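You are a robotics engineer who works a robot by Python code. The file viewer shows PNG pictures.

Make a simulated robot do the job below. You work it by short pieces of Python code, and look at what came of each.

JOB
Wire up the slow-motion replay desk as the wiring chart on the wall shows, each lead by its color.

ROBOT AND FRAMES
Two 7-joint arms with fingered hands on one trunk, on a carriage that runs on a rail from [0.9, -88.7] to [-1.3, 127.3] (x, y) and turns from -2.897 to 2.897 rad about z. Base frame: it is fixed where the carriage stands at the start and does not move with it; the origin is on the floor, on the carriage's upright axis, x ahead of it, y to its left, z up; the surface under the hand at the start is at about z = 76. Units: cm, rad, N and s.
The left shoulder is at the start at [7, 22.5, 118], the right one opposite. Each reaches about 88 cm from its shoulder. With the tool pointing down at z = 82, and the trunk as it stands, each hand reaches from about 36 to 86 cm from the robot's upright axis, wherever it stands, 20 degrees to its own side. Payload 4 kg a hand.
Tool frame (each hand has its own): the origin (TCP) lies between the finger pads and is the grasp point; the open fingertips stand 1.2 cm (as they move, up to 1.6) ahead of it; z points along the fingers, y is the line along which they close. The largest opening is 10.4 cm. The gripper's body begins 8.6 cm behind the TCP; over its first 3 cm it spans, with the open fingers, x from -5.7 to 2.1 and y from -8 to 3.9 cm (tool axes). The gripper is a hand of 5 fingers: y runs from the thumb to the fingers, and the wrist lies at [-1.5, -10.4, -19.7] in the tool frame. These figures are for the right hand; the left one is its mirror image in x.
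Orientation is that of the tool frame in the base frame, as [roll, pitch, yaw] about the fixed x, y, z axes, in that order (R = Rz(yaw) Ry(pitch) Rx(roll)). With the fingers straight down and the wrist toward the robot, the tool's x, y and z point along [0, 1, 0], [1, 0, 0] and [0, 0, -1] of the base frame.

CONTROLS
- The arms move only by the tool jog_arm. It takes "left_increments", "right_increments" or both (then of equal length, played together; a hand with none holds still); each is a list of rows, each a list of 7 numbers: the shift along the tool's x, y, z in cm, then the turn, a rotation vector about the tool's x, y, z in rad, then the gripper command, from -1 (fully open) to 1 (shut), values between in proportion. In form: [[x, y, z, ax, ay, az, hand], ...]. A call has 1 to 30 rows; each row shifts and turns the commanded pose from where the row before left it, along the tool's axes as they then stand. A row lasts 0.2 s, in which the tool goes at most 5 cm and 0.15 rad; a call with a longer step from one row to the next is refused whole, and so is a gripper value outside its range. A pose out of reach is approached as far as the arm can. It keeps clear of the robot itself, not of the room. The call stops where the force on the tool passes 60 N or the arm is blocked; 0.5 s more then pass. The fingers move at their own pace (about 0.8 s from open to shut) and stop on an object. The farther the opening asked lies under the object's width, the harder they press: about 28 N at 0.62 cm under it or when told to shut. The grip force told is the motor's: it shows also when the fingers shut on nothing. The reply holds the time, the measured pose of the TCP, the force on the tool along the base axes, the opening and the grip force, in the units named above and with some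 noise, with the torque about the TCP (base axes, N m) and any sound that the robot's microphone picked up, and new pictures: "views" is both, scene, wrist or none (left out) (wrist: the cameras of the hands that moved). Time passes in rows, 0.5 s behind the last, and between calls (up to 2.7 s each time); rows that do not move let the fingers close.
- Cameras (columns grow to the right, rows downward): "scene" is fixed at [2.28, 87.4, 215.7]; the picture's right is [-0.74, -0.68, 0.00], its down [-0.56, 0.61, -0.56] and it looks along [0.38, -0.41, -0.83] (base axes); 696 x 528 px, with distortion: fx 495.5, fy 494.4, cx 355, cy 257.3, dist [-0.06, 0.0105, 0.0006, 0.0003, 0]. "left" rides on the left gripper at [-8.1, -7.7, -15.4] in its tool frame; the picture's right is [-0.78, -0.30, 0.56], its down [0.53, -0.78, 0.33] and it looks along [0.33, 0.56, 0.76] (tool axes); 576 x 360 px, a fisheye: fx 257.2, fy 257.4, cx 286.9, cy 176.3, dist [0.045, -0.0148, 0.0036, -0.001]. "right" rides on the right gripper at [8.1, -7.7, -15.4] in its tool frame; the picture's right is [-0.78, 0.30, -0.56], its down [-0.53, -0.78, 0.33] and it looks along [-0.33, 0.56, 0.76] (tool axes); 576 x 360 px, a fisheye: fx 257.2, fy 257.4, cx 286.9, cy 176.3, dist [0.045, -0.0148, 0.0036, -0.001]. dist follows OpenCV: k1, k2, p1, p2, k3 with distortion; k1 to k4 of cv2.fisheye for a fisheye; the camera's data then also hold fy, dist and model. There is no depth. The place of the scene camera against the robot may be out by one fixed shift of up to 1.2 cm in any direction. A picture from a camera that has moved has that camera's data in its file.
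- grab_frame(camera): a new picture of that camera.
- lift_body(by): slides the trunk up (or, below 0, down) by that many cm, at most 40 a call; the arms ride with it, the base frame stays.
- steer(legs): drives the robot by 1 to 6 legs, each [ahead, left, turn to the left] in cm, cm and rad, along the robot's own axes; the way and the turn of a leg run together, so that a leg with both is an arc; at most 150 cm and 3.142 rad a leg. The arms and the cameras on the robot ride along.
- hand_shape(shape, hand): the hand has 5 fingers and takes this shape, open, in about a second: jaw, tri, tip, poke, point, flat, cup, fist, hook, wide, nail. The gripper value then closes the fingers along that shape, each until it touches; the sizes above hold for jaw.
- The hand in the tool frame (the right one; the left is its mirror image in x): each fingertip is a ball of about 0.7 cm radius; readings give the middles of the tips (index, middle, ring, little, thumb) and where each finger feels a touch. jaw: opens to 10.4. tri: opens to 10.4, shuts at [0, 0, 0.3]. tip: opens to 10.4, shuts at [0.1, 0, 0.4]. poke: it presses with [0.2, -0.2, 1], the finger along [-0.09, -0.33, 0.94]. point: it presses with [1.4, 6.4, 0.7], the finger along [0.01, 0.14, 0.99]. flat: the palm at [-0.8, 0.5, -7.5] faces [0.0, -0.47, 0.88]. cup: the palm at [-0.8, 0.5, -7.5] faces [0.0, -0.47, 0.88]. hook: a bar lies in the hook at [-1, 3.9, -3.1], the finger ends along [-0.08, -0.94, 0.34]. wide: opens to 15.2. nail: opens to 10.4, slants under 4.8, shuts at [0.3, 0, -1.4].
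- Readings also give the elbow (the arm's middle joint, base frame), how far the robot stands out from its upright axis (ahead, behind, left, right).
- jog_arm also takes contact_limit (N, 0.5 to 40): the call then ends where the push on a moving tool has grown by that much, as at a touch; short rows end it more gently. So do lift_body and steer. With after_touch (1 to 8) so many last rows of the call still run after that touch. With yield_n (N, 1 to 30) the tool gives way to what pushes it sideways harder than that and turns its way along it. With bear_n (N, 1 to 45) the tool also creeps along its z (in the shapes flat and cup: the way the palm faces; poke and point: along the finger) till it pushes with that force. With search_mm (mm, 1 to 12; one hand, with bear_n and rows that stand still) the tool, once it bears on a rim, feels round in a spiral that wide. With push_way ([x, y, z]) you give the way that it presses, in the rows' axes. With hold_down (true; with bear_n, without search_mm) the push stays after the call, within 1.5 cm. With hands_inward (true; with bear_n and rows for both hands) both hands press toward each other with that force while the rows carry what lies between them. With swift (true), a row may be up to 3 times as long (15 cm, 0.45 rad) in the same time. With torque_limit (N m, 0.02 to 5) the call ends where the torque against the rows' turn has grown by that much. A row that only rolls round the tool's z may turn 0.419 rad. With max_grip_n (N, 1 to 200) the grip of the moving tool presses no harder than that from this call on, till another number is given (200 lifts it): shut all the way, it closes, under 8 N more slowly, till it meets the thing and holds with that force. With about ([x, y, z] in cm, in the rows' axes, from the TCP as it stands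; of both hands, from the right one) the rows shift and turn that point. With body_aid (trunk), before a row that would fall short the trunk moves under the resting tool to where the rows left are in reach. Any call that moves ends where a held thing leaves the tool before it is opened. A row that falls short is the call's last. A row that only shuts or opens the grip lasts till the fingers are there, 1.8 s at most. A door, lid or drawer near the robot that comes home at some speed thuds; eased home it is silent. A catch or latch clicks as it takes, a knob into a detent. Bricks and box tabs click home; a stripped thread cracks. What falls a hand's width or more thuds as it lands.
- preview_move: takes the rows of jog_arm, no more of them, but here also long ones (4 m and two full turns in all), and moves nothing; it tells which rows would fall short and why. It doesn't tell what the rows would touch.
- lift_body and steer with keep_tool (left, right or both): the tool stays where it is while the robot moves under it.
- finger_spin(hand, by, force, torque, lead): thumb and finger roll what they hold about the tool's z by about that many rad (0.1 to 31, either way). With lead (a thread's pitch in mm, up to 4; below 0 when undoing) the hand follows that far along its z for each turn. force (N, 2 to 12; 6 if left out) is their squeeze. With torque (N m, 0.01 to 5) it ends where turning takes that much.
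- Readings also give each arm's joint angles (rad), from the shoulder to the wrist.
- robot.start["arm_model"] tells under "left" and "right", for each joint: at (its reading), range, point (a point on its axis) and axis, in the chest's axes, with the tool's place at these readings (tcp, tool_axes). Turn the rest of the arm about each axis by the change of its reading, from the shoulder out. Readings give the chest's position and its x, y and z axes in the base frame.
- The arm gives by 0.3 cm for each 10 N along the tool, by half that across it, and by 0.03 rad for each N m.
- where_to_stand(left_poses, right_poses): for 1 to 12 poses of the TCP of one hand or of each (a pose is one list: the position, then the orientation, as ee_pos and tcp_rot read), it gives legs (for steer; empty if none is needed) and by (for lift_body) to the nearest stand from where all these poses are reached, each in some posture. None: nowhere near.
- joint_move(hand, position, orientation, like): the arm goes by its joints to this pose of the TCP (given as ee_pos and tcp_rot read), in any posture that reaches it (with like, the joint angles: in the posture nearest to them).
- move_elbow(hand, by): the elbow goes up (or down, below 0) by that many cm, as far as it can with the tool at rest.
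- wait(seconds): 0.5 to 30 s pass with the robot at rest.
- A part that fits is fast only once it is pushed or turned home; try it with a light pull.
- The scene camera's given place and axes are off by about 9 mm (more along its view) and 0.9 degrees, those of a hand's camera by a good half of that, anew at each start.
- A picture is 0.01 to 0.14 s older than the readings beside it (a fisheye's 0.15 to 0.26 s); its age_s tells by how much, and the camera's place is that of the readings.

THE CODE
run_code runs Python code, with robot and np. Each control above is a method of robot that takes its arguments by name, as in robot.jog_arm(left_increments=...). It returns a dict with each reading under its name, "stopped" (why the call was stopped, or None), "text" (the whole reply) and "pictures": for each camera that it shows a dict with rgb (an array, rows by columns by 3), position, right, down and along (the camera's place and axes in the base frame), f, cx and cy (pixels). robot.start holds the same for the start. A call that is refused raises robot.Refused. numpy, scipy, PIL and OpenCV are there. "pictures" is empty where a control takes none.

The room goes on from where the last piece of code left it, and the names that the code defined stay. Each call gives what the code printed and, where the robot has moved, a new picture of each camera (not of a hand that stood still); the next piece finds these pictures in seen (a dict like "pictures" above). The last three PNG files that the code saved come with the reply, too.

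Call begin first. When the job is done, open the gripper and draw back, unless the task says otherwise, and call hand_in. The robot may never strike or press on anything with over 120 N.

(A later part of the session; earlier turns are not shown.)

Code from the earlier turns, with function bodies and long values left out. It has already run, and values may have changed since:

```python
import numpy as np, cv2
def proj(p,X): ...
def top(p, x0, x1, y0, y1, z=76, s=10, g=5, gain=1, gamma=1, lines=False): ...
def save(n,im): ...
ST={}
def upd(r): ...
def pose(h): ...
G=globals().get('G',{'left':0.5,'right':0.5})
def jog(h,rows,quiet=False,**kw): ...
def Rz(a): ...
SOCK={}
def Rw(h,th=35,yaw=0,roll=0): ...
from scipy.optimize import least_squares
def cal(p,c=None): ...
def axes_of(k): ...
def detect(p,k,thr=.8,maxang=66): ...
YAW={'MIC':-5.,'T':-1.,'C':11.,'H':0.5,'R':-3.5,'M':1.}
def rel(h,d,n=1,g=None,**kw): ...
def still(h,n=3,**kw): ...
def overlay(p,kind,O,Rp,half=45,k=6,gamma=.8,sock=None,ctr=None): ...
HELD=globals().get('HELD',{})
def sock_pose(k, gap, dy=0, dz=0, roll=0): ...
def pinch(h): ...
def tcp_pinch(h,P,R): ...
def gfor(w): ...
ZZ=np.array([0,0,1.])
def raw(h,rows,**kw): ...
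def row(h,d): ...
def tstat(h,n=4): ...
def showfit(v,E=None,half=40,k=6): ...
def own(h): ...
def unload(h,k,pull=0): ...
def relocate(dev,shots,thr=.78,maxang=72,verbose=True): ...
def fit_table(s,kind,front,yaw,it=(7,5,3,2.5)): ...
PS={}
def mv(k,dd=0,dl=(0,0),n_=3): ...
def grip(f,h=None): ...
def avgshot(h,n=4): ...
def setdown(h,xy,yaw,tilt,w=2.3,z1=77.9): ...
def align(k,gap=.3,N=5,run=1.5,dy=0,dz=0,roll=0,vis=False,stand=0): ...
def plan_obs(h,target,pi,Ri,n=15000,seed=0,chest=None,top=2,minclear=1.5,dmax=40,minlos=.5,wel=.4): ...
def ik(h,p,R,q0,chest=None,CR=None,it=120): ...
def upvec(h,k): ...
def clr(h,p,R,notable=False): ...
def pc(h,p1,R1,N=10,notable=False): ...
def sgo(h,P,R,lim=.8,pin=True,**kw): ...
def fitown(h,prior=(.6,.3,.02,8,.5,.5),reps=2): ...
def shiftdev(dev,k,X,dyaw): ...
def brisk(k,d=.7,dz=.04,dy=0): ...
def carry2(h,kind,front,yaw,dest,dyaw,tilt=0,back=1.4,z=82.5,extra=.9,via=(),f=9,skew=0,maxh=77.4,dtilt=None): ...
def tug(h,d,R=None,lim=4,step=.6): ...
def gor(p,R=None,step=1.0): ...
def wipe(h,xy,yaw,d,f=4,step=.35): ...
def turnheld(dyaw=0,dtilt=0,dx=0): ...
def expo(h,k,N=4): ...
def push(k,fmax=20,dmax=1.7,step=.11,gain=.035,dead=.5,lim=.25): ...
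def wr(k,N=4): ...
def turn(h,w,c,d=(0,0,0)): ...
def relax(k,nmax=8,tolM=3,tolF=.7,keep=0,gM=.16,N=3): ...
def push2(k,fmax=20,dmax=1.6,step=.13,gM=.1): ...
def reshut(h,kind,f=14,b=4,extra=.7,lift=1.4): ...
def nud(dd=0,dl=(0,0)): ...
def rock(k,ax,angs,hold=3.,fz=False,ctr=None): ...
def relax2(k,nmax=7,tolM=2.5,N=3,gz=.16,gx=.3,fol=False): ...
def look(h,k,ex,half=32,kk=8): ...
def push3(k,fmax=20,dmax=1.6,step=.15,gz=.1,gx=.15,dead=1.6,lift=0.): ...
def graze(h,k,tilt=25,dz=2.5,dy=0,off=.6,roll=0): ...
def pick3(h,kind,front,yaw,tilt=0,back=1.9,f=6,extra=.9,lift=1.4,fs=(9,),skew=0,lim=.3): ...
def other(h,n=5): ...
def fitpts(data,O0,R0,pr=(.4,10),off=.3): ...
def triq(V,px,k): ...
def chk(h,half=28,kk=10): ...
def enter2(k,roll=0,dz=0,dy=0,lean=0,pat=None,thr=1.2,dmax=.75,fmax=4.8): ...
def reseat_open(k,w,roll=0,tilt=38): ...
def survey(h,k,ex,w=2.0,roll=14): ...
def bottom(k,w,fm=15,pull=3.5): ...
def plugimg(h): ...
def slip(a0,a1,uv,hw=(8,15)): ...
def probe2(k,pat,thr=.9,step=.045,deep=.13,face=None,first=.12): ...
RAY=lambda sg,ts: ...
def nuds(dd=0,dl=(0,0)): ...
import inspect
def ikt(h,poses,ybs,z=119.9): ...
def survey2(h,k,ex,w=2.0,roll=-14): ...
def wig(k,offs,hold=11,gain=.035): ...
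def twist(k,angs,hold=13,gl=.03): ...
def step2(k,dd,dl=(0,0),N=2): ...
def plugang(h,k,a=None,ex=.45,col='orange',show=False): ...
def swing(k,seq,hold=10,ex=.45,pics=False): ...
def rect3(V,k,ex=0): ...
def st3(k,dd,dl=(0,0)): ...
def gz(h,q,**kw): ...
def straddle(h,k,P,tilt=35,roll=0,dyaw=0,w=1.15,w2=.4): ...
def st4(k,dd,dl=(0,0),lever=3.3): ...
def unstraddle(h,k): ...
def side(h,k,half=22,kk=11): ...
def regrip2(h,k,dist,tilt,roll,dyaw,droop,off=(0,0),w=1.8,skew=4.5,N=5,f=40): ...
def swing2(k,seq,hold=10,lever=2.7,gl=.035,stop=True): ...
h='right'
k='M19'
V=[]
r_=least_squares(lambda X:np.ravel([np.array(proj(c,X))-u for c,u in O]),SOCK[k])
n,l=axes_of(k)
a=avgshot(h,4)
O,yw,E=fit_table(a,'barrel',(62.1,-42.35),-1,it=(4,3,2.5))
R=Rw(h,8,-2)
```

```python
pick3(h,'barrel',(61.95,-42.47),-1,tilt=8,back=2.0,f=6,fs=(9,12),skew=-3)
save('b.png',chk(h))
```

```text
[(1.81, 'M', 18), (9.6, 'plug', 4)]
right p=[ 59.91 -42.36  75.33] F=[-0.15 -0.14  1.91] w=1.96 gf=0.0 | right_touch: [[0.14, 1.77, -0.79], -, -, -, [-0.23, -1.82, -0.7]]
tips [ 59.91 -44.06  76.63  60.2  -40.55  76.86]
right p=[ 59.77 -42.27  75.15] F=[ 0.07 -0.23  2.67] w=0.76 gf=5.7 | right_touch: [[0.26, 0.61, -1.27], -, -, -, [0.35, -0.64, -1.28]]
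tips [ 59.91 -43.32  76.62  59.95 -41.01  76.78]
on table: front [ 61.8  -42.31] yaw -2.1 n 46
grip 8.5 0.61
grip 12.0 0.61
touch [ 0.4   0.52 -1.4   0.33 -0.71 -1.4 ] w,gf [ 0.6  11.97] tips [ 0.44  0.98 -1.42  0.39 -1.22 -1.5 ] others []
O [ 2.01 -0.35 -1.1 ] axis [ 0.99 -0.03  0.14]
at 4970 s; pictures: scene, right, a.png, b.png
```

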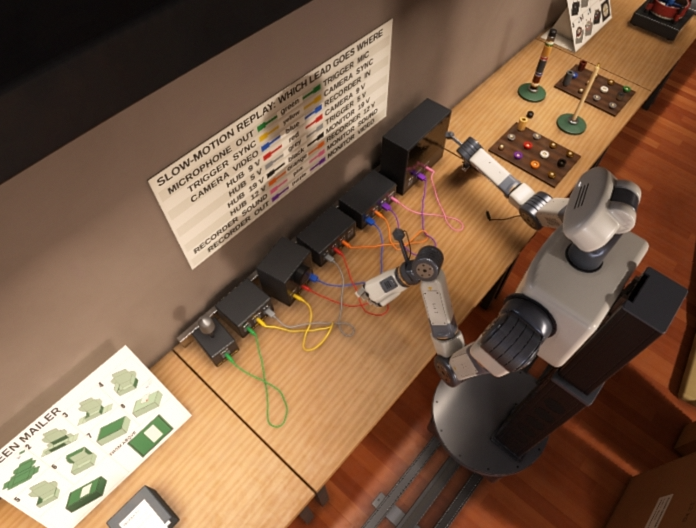

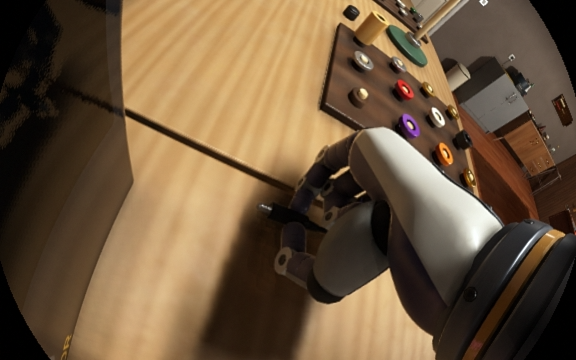

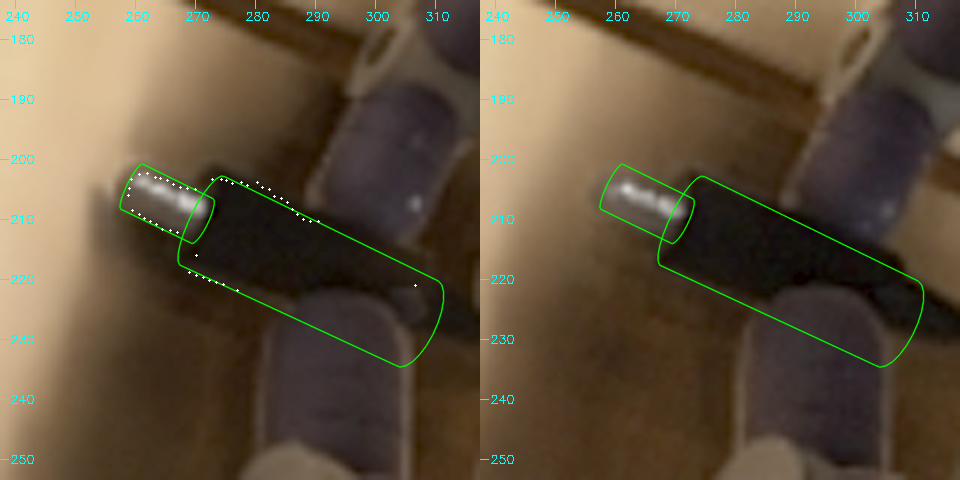

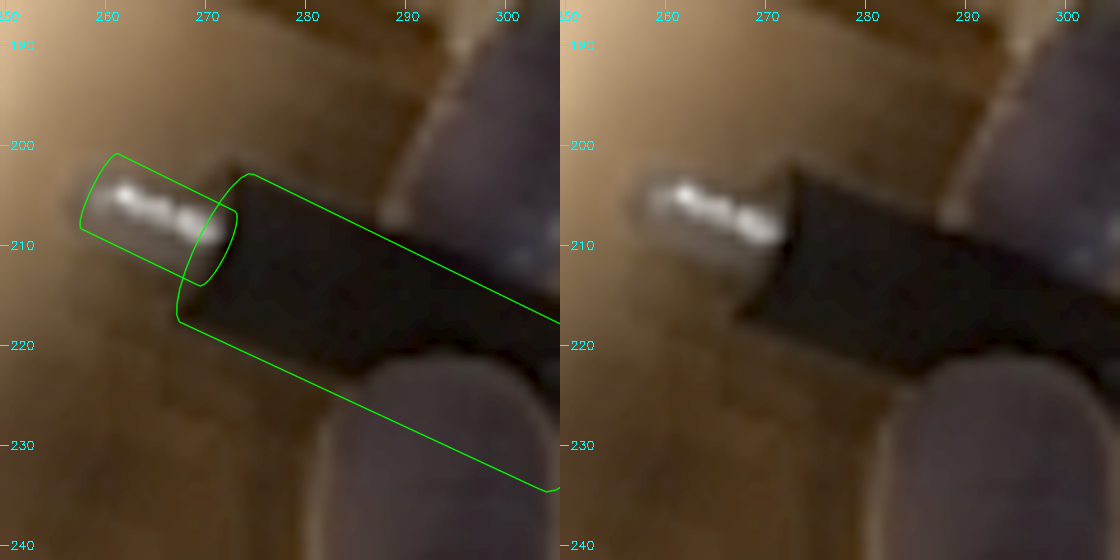

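```python
rel(h,[-1.5,0,4],n=5,quiet=True)
sgo(h,[57,-32,83.5],Rw(h,8,-2,-5),step=1.3,astep=.06);print(ST[h+'_wrist_force'])
sgo(h,[59,-19,83],Rw(h,8,-2,-14),step=1.3,astep=.06);print(ST[h+'_wrist_force'])
sgo(h,[63,-18.7,82],Rw(h,8,-2,-14),step=1.,astep=.06);upd(robot.wait(seconds=.5));tstat(h,3)
HELD['R']=HELD['R']@Rz(3);piv=pinch(h)+[.05,-.12,0];HELD['O']=piv+HELD['R'][:,0]*1.72
save('a.png',fitown(h,prior=(.5,.12,.02,8,.5,.5)));save('b.png',chk(h))
res=plan_obs('left',SOCK[k]-n*1.5,*sock_pose(k,0,roll=-14),dmax=36)
```

```text
[0.0, 0.7, -0.4]
right p=[ 58.87 -19.36  81.89] F=[ 1.3  0.5 -0.8] w=0.60 gf=11.8 | right_touch: [[0.4, 0.51, -1.4], -, -, -, [0.41, -0.7, -1.42]] err 0.31 cm 0.005 rad
[1.3, 0.5, -0.8]
right p=[ 62.95 -19.44  80.36] F=[ 0.3 -0.1 -0.9] w=0.60 gf=12.3 | right_touch: [[0.38, 0.48, -1.36], -, -, -, [0.44, -0.73, -1.43]] err 0.36 cm 0.004 rad
touch [ 0.39  0.49 -1.37  0.41 -0.68 -1.39] w,gf [ 0.6 12.1] tips [ 0.44  0.98 -1.42  0.39 -1.22 -1.5 ] others []
fit d [-0.04  0.03 -0.   -0.81  0.06  0.  ] n [(15, 42)] rms 1.30 O [ 2.12 -0.34 -1.19] tilt 8.1 yaw -3.6 anch [ 1.87  0.03 -0.  ] off []
phi 53 el 12 d 33 los 0.6 az -14 e -6 roll 36 [67.29  4.42 81.78] elbow [24.82 36.85 91.5 ]
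phi 51 el 17 d 31 los 0.5 az -7 e -8 roll 23 [68.12  3.69 82.96] elbow [22.34 32.14 89.98]
at 4979 s; pictures: scene, right, a.png, b.png
```

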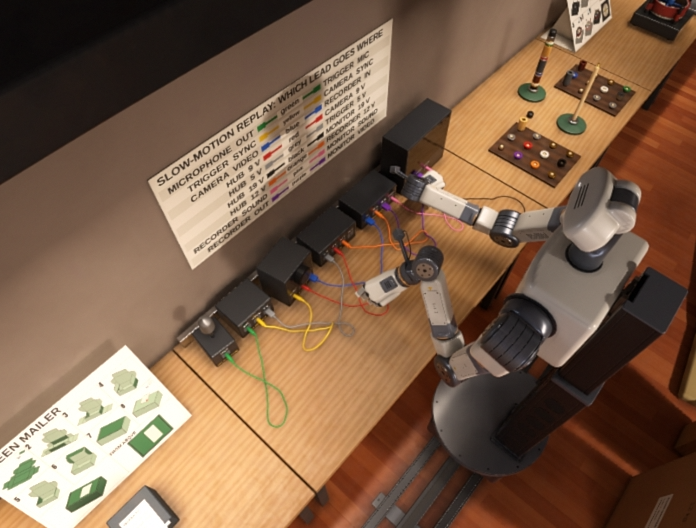

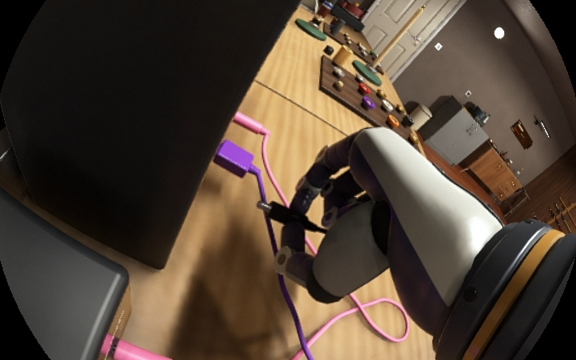

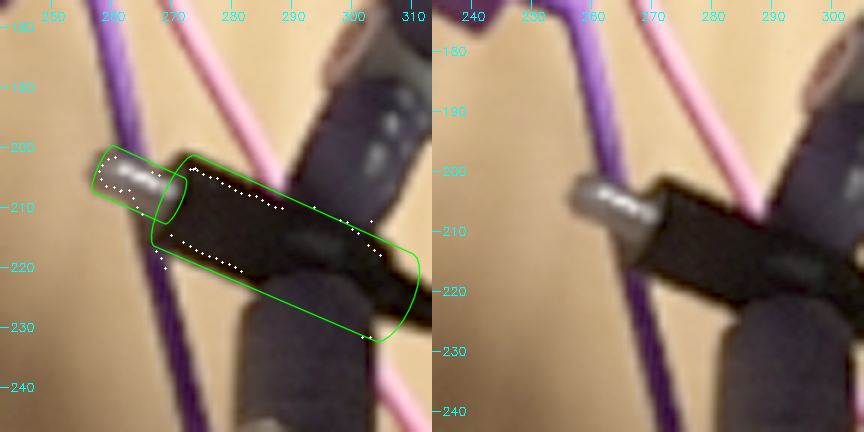

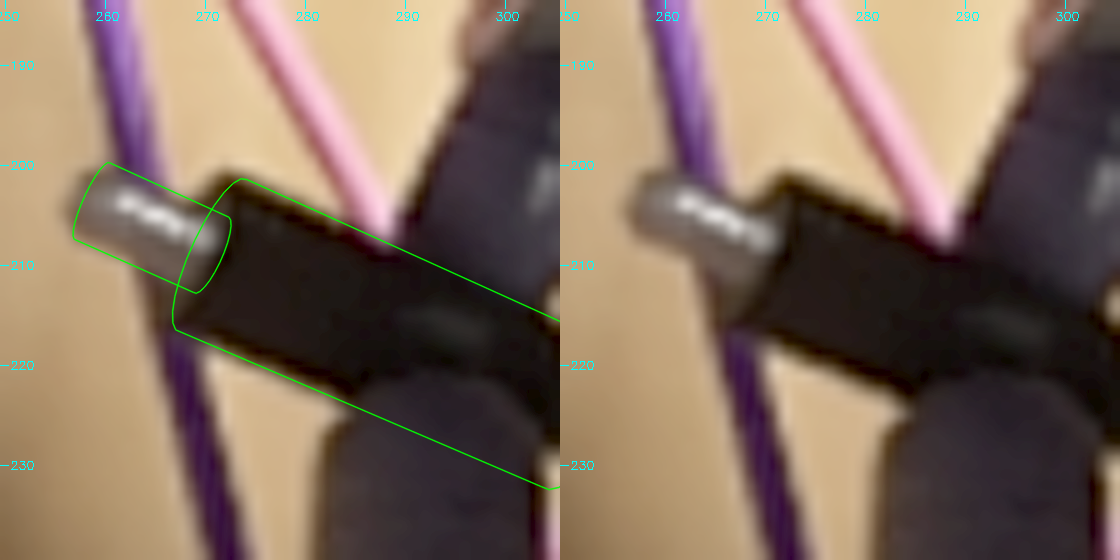

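```python
tipe=HELD['O']+HELD['R'][:,0]*.95;HELD['R']=HELD['R']@Rz(1.8);HELD['O']=tipe-HELD['R'][:,0]*.88
print(pc(h,*sock_pose(k,.3,roll=-14)),clr(h,*sock_pose(k,-.5,roll=-14)))
def touch1(k,roll,thr=1.3,dz=0,dy=0):
    h=HELD['h'];align(k,gap=.35,roll=roll,dz=dz,dy=dy);PS['d']=-.35;PS.pop('ax',None);PS['snap']=False;F0=mv(k,0,n_=5)
    for i in range(16):
        F=mv(k,.06)-F0*[0,1,1]
        if -F[0]>thr or np.hypot(*F[1:])>1.4: break
    print('touch at %.2f'%(PS['d']+F[0]/18),F.round(1),'F0',F0)
    for i in range(6):
        F=PS['F']
        if -F[0]>3.2: break
        nud(.06,np.clip((F[1:]-np.clip(F[1:],-.4,.4))*.05,-.04,.04))
    tstat(h,2);print(clr(h,*pose(h)))
touch1(k,-14);save('a.png',showfit(own(h)))
```

```text
((1.2, 'M', 4), 29.7) [(0.42, 'M', 4), (1.25, 'plug', 6)]
align err [-0.03 -0.02 -0.02] sd [0.03 0.07 0.04]
touch at -0.04 [-2.   0.4  0.4] F0 [-0.15  0.12 -0.17]
d 0.13 dc -0.05 [0.01 0.  ] F [-3.2  0.3 -0.1] M [0.03, -0.04, 0.01] w 0.5
touch [ 0.38  0.45 -1.25  0.31 -0.65 -1.36] w,gf [ 0.5 12. ] tips [ 0.42  0.94 -1.25  0.21 -1.19 -1.42] others []
[(0.95, 'M', 4), (1.39, 'plug', 6)]
at 4994 s; pictures: scene, right, a.png
```

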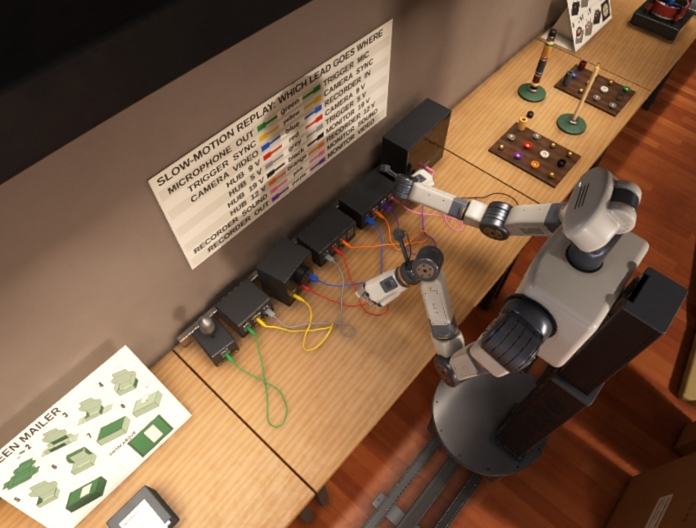

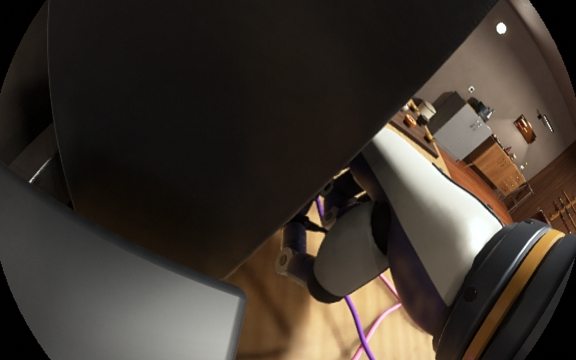

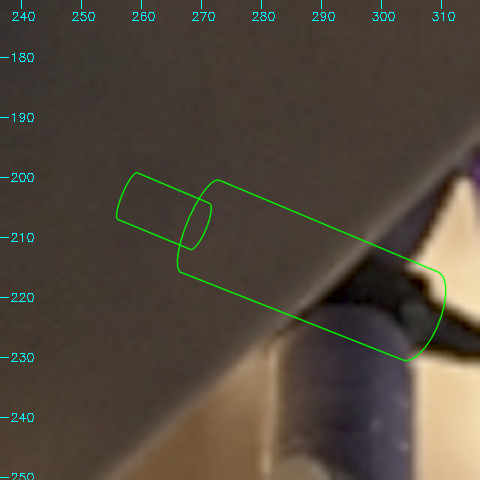

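```python
rock(k,'pitch',[-2,0,2,0],hold=3.5,fz=True);rock(k,'yaw',[2,0,-2,0],hold=3.5,fz=True);tstat(h,2);print(clr(h,*pose(h)))
save('a.png',showfit(own(h)))
```

```text
pitch -2 d 0.14 dc -0.14 [0.01 0.  ] [-5.   0.1  0.1] [0.04, -0.06, 0.0]
pitch 0 d 0.08 dc -0.05 [0.01 0.  ] [-2.4  0.4  0.3] [-0.01, 0.01, 0.02]
pitch 2 d 0.13 dc 0.05 [0.01 0.  ] [-1.4 -0.   0. ] [0.0, -0.05, 0.01]
pitch 0 d 0.21 dc 0.10 [0.01 0.  ] [-2.   0.2 -0. ] [-0.02, -0.03, 0.02]
yaw 2 d 0.27 dc 0.12 [0.01 0.  ] [-2.7  0.1 -0.3] [-0.04, -0.07, 0.01]
yaw 0 d 0.30 dc 0.15 [0.01 0.  ] [-2.6 -0.1 -0. ] [-0.02, -0.07, 0.04]
yaw -2 d 0.34 dc 0.11 [0.01 0.  ] [-4.   0.6 -0.4] [-0.03, -0.05, 0.02]
yaw 0 d 0.32 dc 0.23 [0.03 0.  ] [-1.5  0.5  0.1] [0.0, -0.02, -0.03]
touch [ 0.24  0.38 -1.17  0.34 -0.73 -1.31] w,gf [0.55 5.35] tips [ 0.4   0.92 -1.42  0.31 -1.29 -1.42] others []
[(0.78, 'M', 4), (1.47, 'plug', 6)]
at 5009 s; pictures: scene, a.png
```

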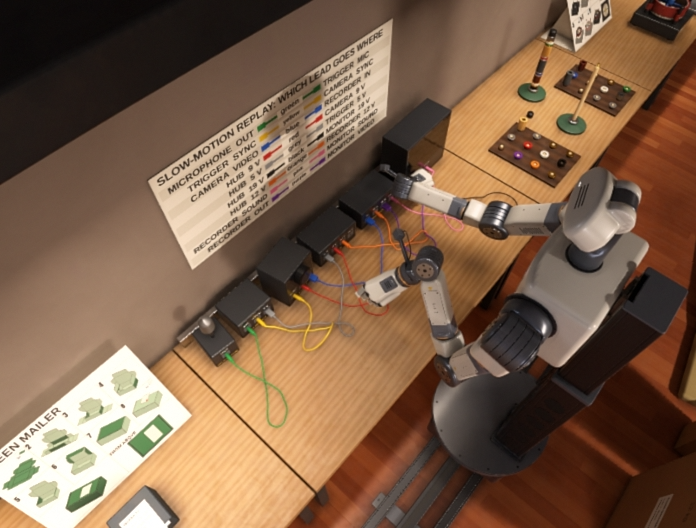

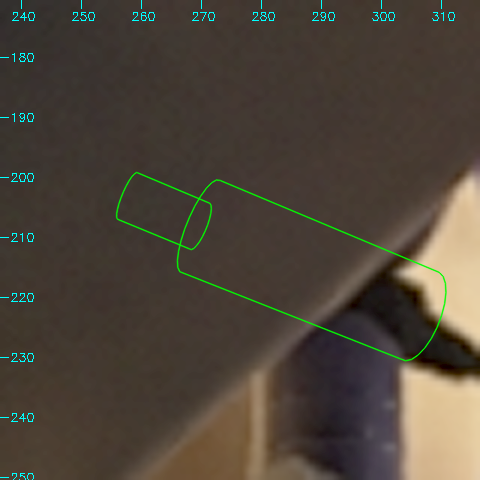

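```python
for i in range(6):
    nud(-.07)
    if PS['F'][0]>1.5: break
tstat(h,2);save('a.png',showfit(own(h)))
```

```text
d 0.25 dc 0.21 [0.03 0.  ] F [-0.7  0.4  0.6] M [0.02, -0.03, 0.05] w 0.55
d 0.18 dc 0.20 [0.03 0.  ] F [0.5 0.6 0.4] M [0.01, 0.0, 0.04] w 0.55
d 0.11 dc 0.17 [0.03 0.  ] F [ 1.1 -0.1 -0. ] M [-0.01, 0.01, 0.01] w 0.58
d 0.04 dc 0.07 [0.03 0.  ] F [0.7 0.5 0. ] M [-0.01, -0.03, 0.0] w 0.58
d -0.03 dc -0.02 [0.03 0.  ] F [0.2 0.4 0.2] M [-0.02, -0.02, -0.02] w 0.57
d -0.10 dc -0.09 [0.03 0.  ] F [0.3 0.  0.1] M [-0.03, 0.01, 0.0] w 0.57
touch [ 0.33  0.42 -1.21  0.3  -0.7  -1.33] w,gf [0.57 5.5 ] tips [ 0.34  0.97 -1.36  0.29 -1.3  -1.49] others []
at 5016 s; pictures: scene, right, a.png
```

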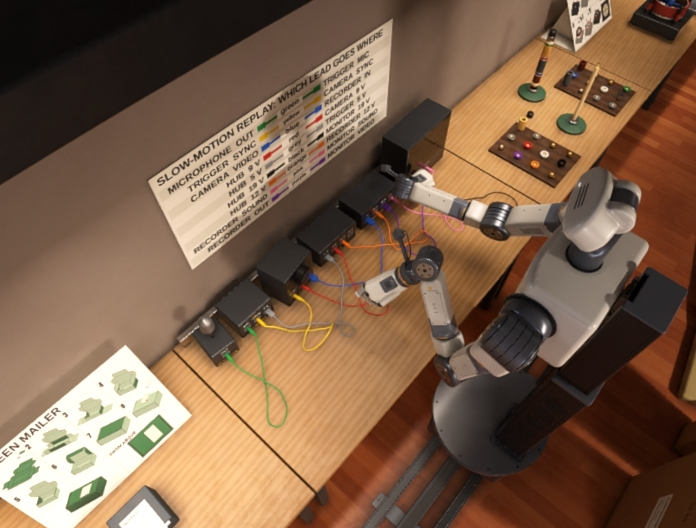

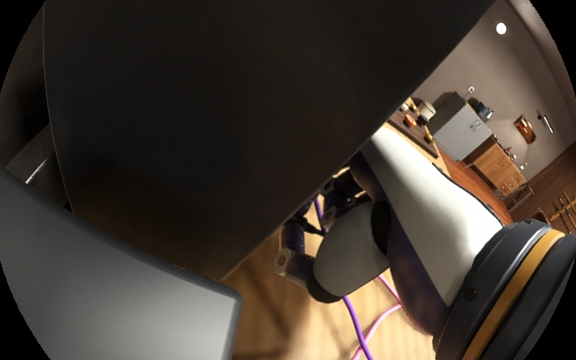

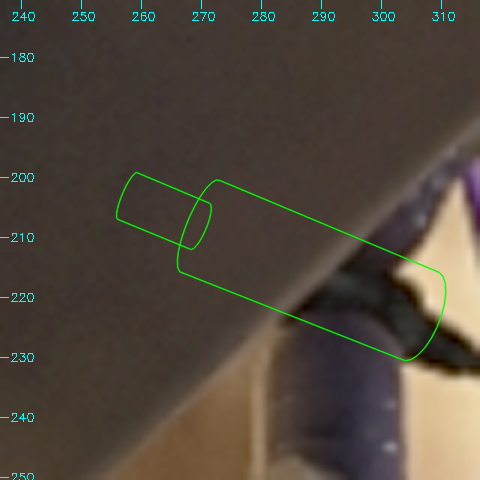

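```python
raw(h,[row(h,-n*.4)]*3);rel(h,-n*3+ZZ*1.2,n=6,quiet=True);upd(robot.wait(seconds=.5));tstat(h,2)
save('b.png',chk(h));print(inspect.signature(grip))
```

```text
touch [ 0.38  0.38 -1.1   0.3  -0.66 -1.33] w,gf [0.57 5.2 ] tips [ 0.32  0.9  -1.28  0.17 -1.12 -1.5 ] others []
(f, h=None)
at 5020 s; pictures: scene, right, b.png
```

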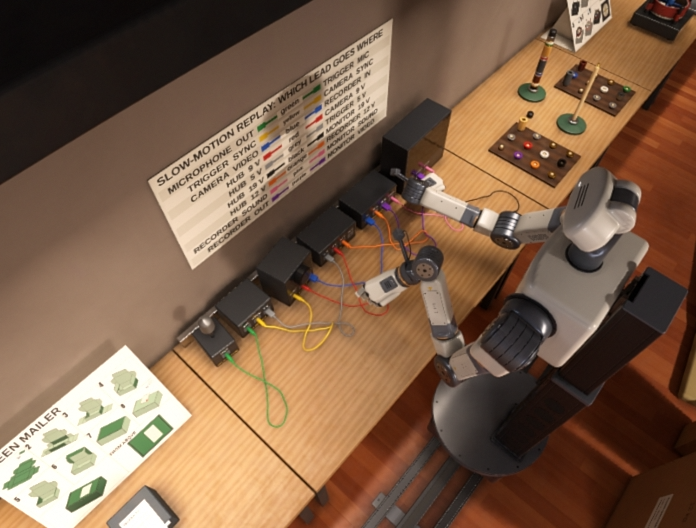

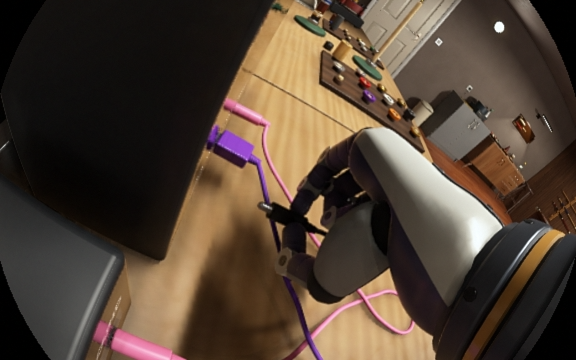

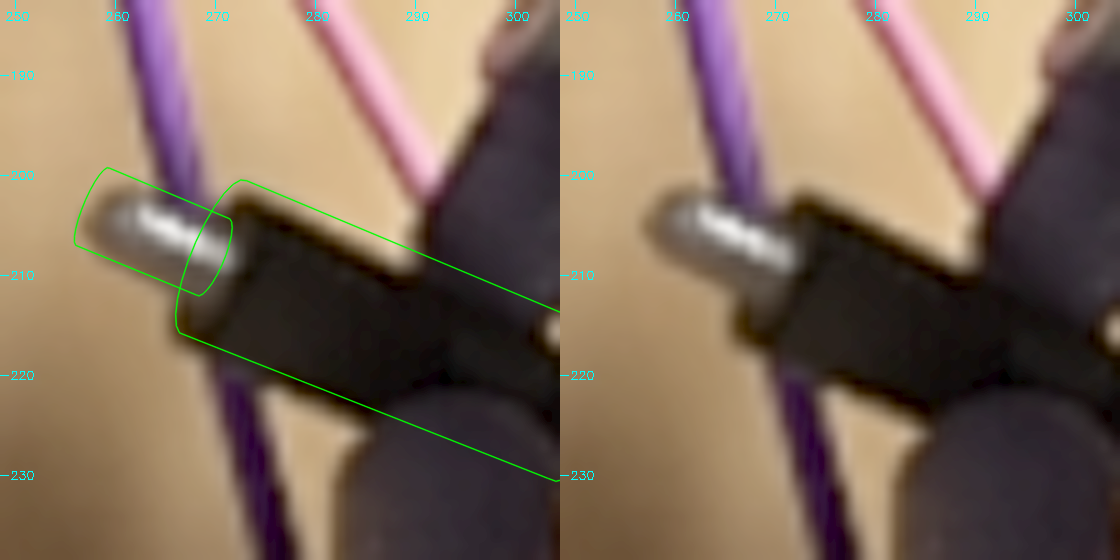

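```python
sgo(h,[59,-24,82.5],Rw(h,8,-3,-5),step=1.2,astep=.06)
sgo(h,[57.5,-32,81],Rw(h,8,-3,0),step=1.2,astep=.06)
setdown(h,(57.5,-32),-3,8,w=2.0,z1=77.7);HELD['on']=False
sgo(h,[55.5,-34,82],Rw(h,8,0),step=3);upd(robot.wait(seconds=.5));a=avgshot(h,4)
O,yw,E=fit_table(a,'barrel',(59.3,-31.8),0,it=(6,4,3,2.5))
save('b.png',top(cal(a),52,64,-38,-24,z=76.55,s=60,g=1,gamma=.6))
```

```text
on table: front [ 59.36 -31.86] yaw 4.5 n 17
at 5032 s; pictures: scene, right, b.png
```

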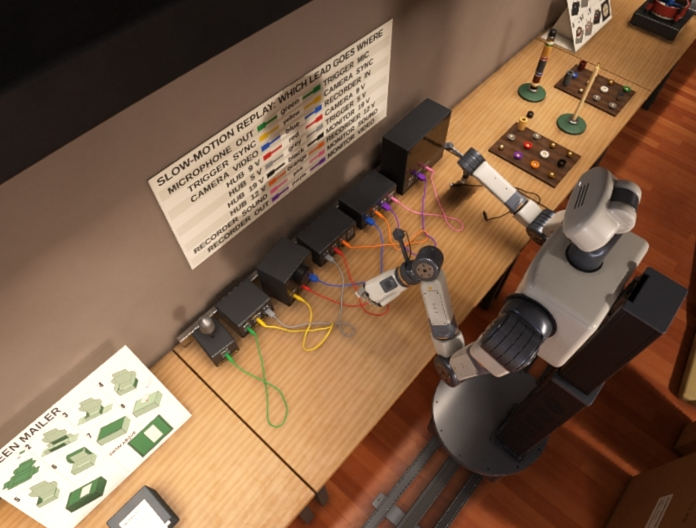

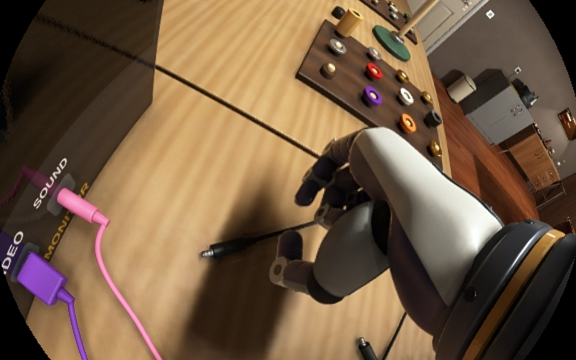

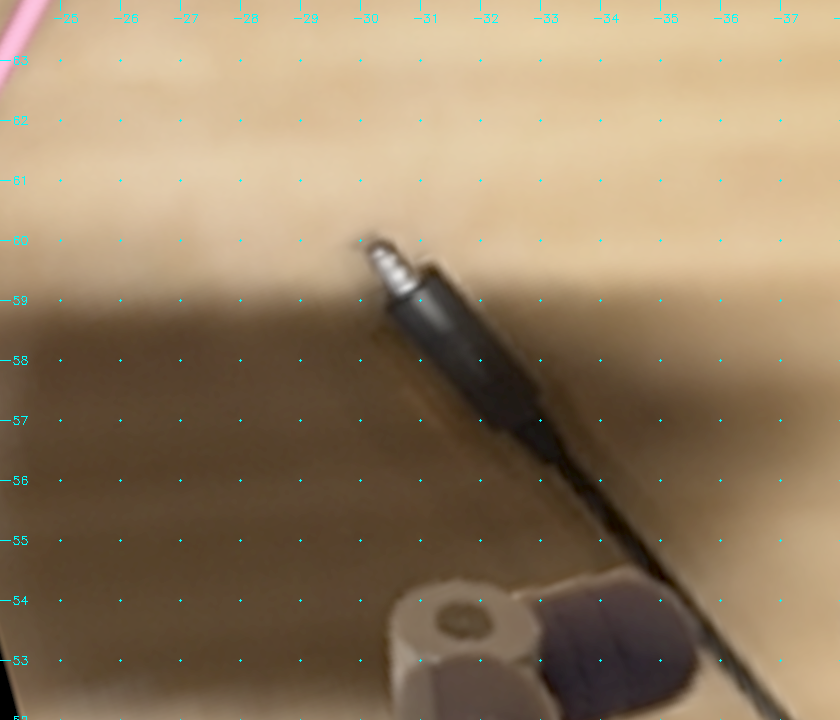

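```python
pick3(h,'barrel',(59.25,-30.82),39,tilt=4,back=2.05,f=6,fs=(9,12),skew=-4)
if ST[h+'_gripper_width']>.4:
    rel(h,[-1,0,4],n=5,quiet=True)
    sgo(h,[57.5,-24,83],Rw(h,4,12,-8),step=1.3,astep=.06)
    sgo(h,[59,-19,83],Rw(h,4,-3,-18),step=1.3,astep=.06)
    sgo(h,[62,-18.7,82],Rw(h,4,-3,-18),step=1.,astep=.06);upd(robot.wait(seconds=.5));tstat(h,3)
save('b.png',chk(h))
```

```text
[(7.68, 'plug', 7), (9.08, 'M', 18)]
right p=[ 57.48 -32.17  75.3 ] F=[ 0.32 -0.47  2.58] w=2.00 gf=0.1 | right_touch: [[0.51, 1.35, -0.7], -, -, -, -]
tips [ 58.66 -33.42  76.65  56.62 -30.59  76.8 ]
right p=[ 57.62 -32.25  75.27] F=[ 0.41 -0.68  2.93] w=0.75 gf=6.2 | right_touch: [[0.41, 0.76, -1.11], -, -, -, [0.26, -0.66, -1.45]]
tips [ 58.38 -32.8   76.73  57.08 -31.08  76.9 ]
on table: front [ 59.11 -30.65] yaw 41.5 n 44
grip 9.0 0.64
grip 12.1 0.6
touch [ 0.4   0.36 -1.31  0.29 -0.73 -1.43] w,gf [ 0.6  12.03] tips [ 0.41  0.88 -1.44  0.31 -1.2  -1.45] others []
O [ 2.24 -0.41 -1.32] axis [ 0.99 -0.12  0.07]
touch [ 0.42  0.42 -1.32  0.42 -0.68 -1.35] w,gf [ 0.56 11.6 ] tips [ 0.41  0.88 -1.44  0.42 -1.15 -1.51] others []
at 5052 s; pictures: scene, right, a.png, b.png
```

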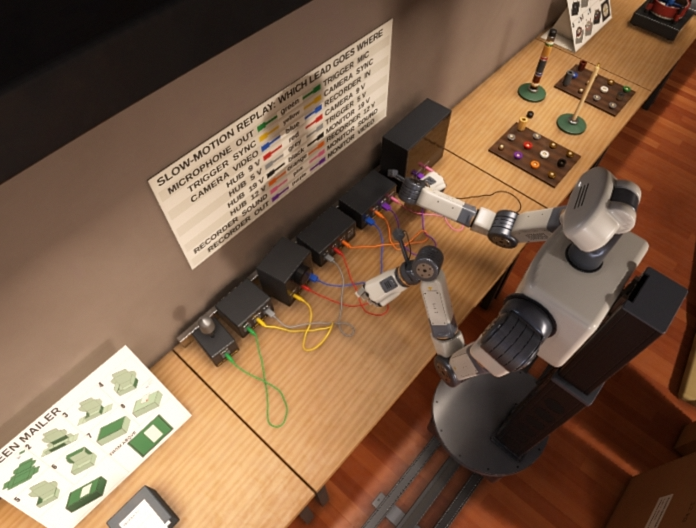

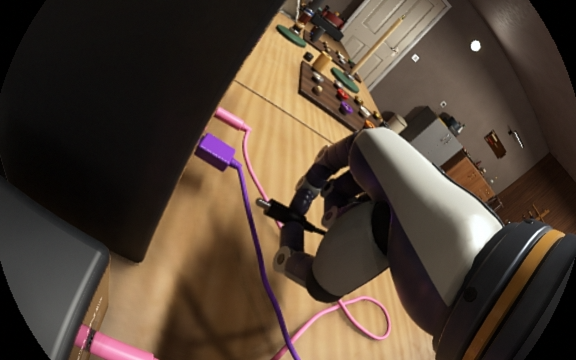

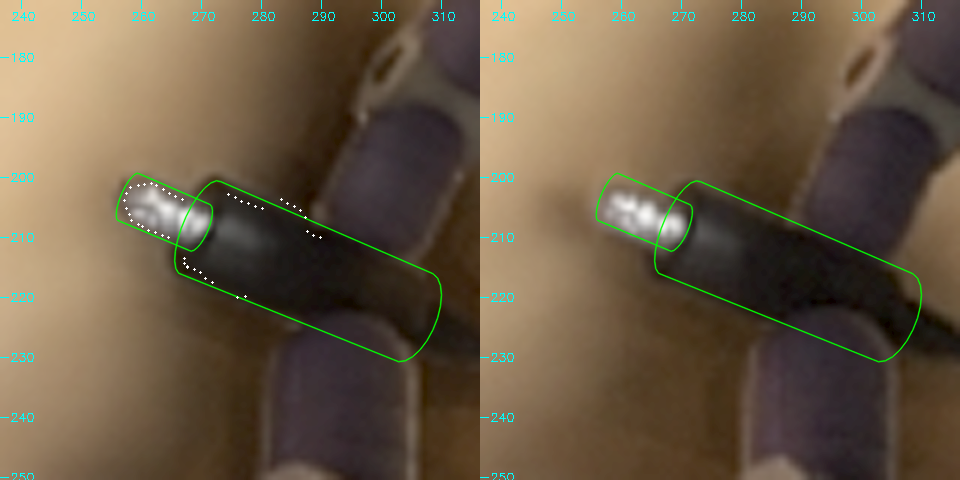

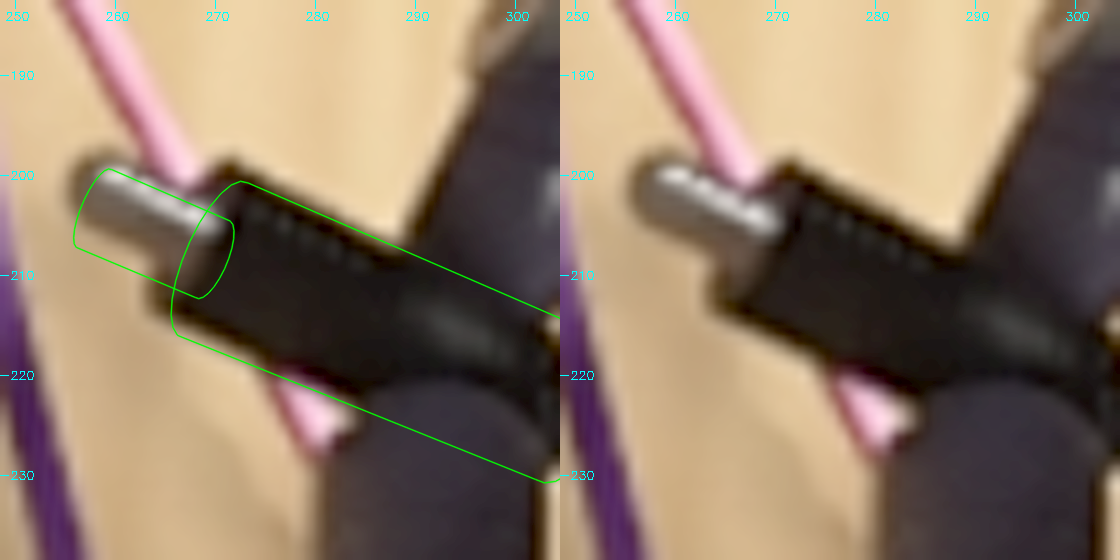

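```python
save('a.png',fitown(h,prior=(.5,.1,.02,8,.5,.5)));save('b.png',chk(h))
print(pc(h,*sock_pose(k,.3,roll=-18)),clr(h,*sock_pose(k,-.5,roll=-18)))
```

```text
fit d [ 0.04  0.02 -0.   -0.39  0.05  0.  ] n [(19, 36)] rms 1.21 O [ 2.34 -0.28 -1.31] tilt 3.9 yaw -0.8 anch [ 2.06  0.02 -0.  ] off []
((1.32, 'M', 4), 29.0) [(0.55, 'M', 4), (1.42, 'plug', 6)]
at 5052 s; pictures: a.png, b.png
```

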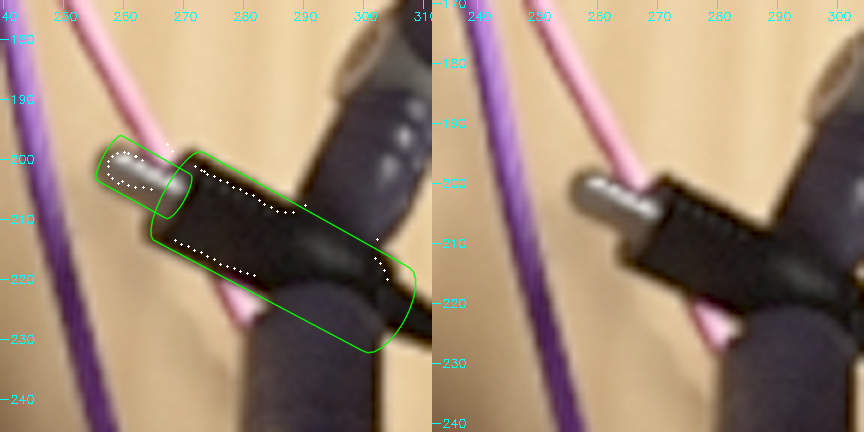

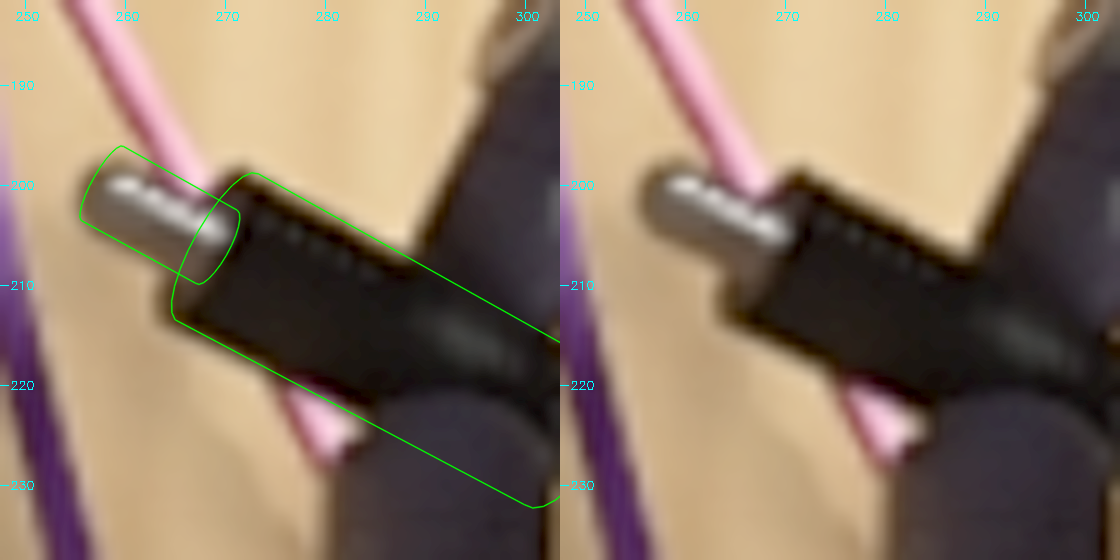

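```python
HELD['R']=HELD['R']@Rz(2.5);HELD['O']=HELD['O']+[.06,-.04,0];print(HELD['R'][:,0])
save('b.png',chk(h))
touch1(k,-18);save('a.png',showfit(own(h)))
```

```text
[ 1.   -0.06  0.07]
align err [-0.08 -0.15 -0.2 ] sd [0.05 0.05 0.04]
touch at 0.07 [-2.1 -0.2  0.3] F0 [-0.09  0.39 -0.04]
d 0.25 dc 0.13 [0. 0.] F [-2.2 -0.1  0.4] M [0.0, -0.04, 0.0] w 0.57
d 0.31 dc 0.17 [0. 0.] F [-2.5 -0.3  0.4] M [0.02, -0.07, 0.02] w 0.57
d 0.37 dc 0.26 [0. 0.] F [-2.  -0.8  0.4] M [0.0, -0.03, -0.02] w 0.57
d 0.43 dc 0.26 [-0.02  0.  ] F [-3.1 -0.7 -0.4] M [-0.01, -0.06, 0.01] w 0.57
d 0.49 dc 0.25 [-0.04 -0.  ] F [-4.2 -0.3  0.5] M [0.0, -0.03, 0.02] w 0.57
touch [ 0.33  0.38 -1.3   0.32 -0.69 -1.33] w,gf [ 0.57 11.85] tips [ 0.42  0.78 -1.39  0.29 -1.22 -1.49] others []
[(0.64, 'M', 4), (1.65, 'plug', 6)]
at 5071 s; pictures: scene, right, b.png, a.png
```

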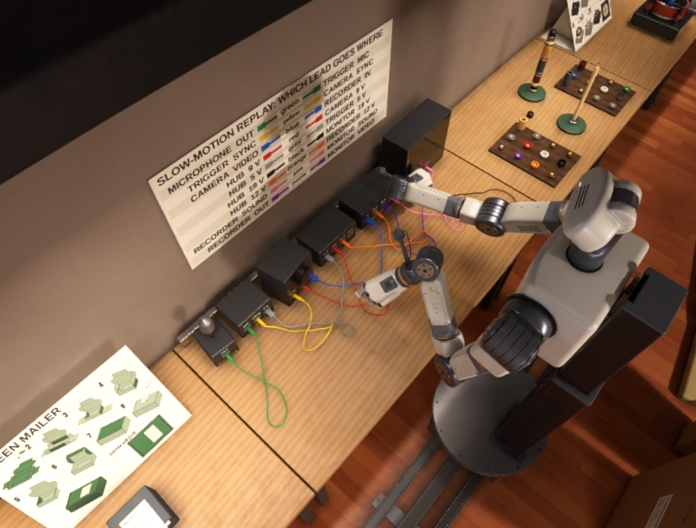

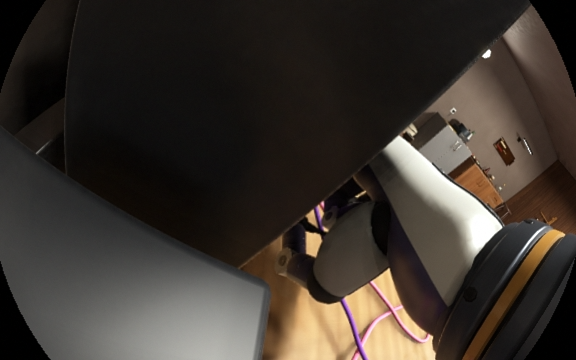

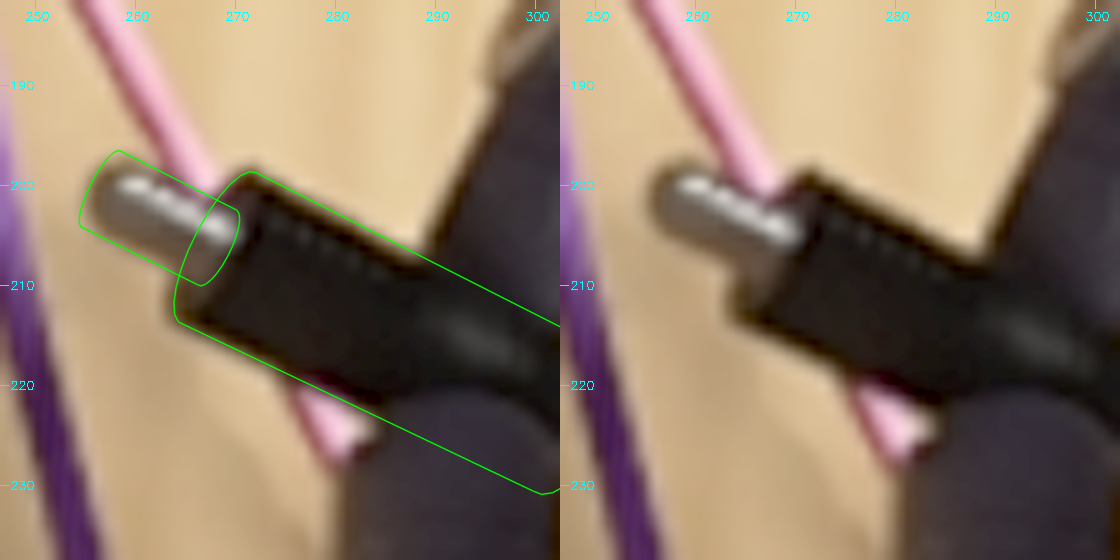

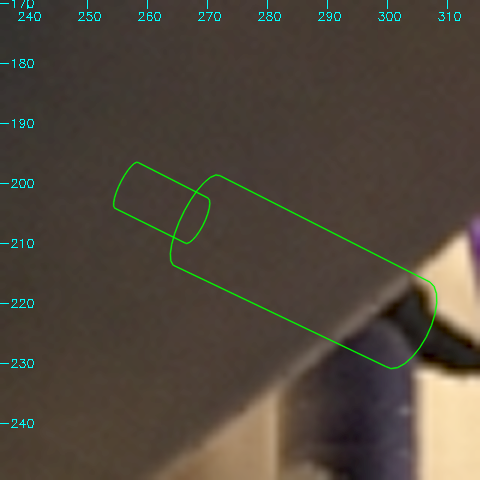

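```python
rock(k,'yaw',[-1.5,0,1.5,0],hold=4.2,fz=True);tstat(h,1)
if ST[h+'_grip_force']>10: rock(k,'pitch',[-1.5,0,1.5,0],hold=4.2,fz=True)
tstat(h,2);print(clr(h,*pose(h)))
for i in range(8):
    nud(-.07)
    if PS['F'][0]>1.8: break
```

```text
yaw -1.5 d 0.49 dc 0.24 [-0.04 -0.  ] [-4.4  0.4  0.4] [0.0, -0.09, 0.06]
yaw 0 d 0.48 dc 0.26 [-0.04 -0.  ] [-4.   0.3  0.2] [-0.01, -0.04, 0.02]
yaw 1.5 d 0.49 dc 0.28 [-0.04 -0.  ] [-3.7  0.3  0.3] [0.02, -0.06, 0.03]
yaw 0 d 0.51 dc 0.27 [-0.04 -0.  ] [-4.2  0.3 -0.2] [0.01, -0.07, 0.04]
touch [ 0.26  0.4  -1.18  0.29 -0.69 -1.47] w,gf [ 0.57 11.9 ] tips [ 0.42  0.78 -1.39  0.28 -1.23 -1.52] others []
pitch -1.5 d 0.51 dc 0.26 [-0.04 -0.  ] [-4.4  0.4  0. ] [-0.02, -0.03, 0.01]
pitch 0 d 0.50 dc 0.29 [-0.04 -0.  ] [-3.8  0.5  0.2] [0.0, -0.05, 0.05]
pitch 1.5 d 0.51 dc 0.27 [-0.01 -0.  ] [-4.4 -0.3  0.2] [0.0, -0.08, 0.03]
pitch 0 d 0.51 dc 0.27 [-0.01 -0.  ] [-4.2  0.   0.3] [-0.01, -0.07, 0.06]
touch [ 0.34  0.38 -1.21  0.32 -0.72 -1.41] w,gf [ 0.57 12.  ] tips [ 0.42  0.78 -1.39  0.36 -1.19 -1.53] others []
[(0.49, 'M', 4), (1.74, 'plug', 6)]
d 0.44 dc 0.29 [-0.01 -0.  ] F [-2.6  0.9  0.2] M [-0.03, -0.02, 0.04] w 0.57
d 0.37 dc 0.28 [-0.01 -0.  ] F [-1.6  0.8  0.1] M [-0.02, -0.03, 0.02] w 0.57
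d 0.30 dc 0.33 [-0.01 -0.  ] F [0.6 1.2 0.1] M [-0.05, 0.04, 0.08] w 0.57
d 0.23 dc 0.31 [-0.01 -0.  ] F [ 1.5  1.3 -0. ] M [-0.01, 0.06, 0.04] w 0.57
d 0.16 dc 0.31 [-0.01 -0.  ] F [2.7 1.3 0.2] M [-0.02, 0.05, 0.05] w 0.57
at 5089 s; pictures: scene
```

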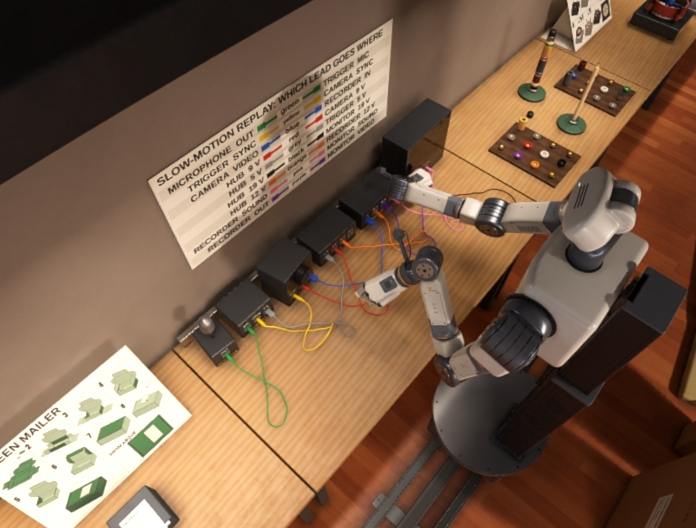

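```python
for i in range(7):
    nud(.09,(.02 if i<2 else 0,0))
    if -PS['F'][0]>5: break
unload(h,k);G[h]=gfor(1.8);still(h,n=4);HELD['on']=False;U=upvec(h,k)
jog(h,[row(h,-n*.35+U*.45)]*5,quiet=True,contact_limit=3)
V=[]
for R,P in((Rw(h,25,0,-18),SOCK[k]-n*6+[0,-1,3.]),(Rw(h,35,0,20),SOCK[k]-n*6+[0,-1.5,3.]),(Rw(h,38,0,-45),SOCK[k]-n*5.5+[0,-1.5,3.5])):
    try: sgo(h,P,R,step=2,lim=.4)
    except Exception as e: print(e);continue
    upd(robot.wait(seconds=.5));V.append(avgshot(h,4))
save('a.png',rect3(V,k,.45))
Rp=np.array([n,l,ZZ]).T
save('b.png',np.hstack([overlay(cal(a),'barrel',SOCK[k]-n*.5,Rp,sock=k,half=30,k=7,gamma=.6,ctr=SOCK[k]-n*1.6) for a in V]))
```

```text
d 0.25 dc 0.33 [ 0.01 -0.  ] F [ 1.4  0.3 -0.3] M [-0.03, -0.01, 0.03] w 0.57
d 0.34 dc 0.28 [ 0.03 -0.  ] F [-1.  -0.3  0.3] M [0.02, 0.0, 0.05] w 0.57
d 0.43 dc 0.35 [ 0.03 -0.  ] F [-1.4  0.1 -0.3] M [0.01, -0.03, -0.01] w 0.57
d 0.52 dc 0.33 [ 0.03 -0.  ] F [-3.3  0.1  0.2] M [-0.03, -0.08, -0.01] w 0.57
d 0.61 dc 0.35 [ 0.03 -0.  ] F [-4.6 -0.5  0. ] M [0.0, -0.11, 0.03] w 0.57
d 0.70 dc 0.43 [ 0.03 -0.  ] F [-4.8 -0.5  0.3] M [0.05, -0.1, 0.04] w 0.57
d 0.79 dc 0.40 [ 0.03 -0.  ] F [-6.9 -0.6  0.6] M [0.01, -0.12, 0.08] w 0.55
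force [-0.5   0.44  0.2 ]
right p=[ 67.11 -19.05  78.79] F=[-0.25  0.16  0.16] w=1.93 gf=0.1
right p=[ 64.52 -20.25  81.71] F=[-0.4  0.   0.8] w=1.93 gf=0.2 err 0.31 cm 0.003 rad
visible dir y -0.83 z 0.56
visible dir y 1.00 z 0.01
visible dir y -0.53 z 0.85
at 5108 s; pictures: scene, right, a.png, b.png
```

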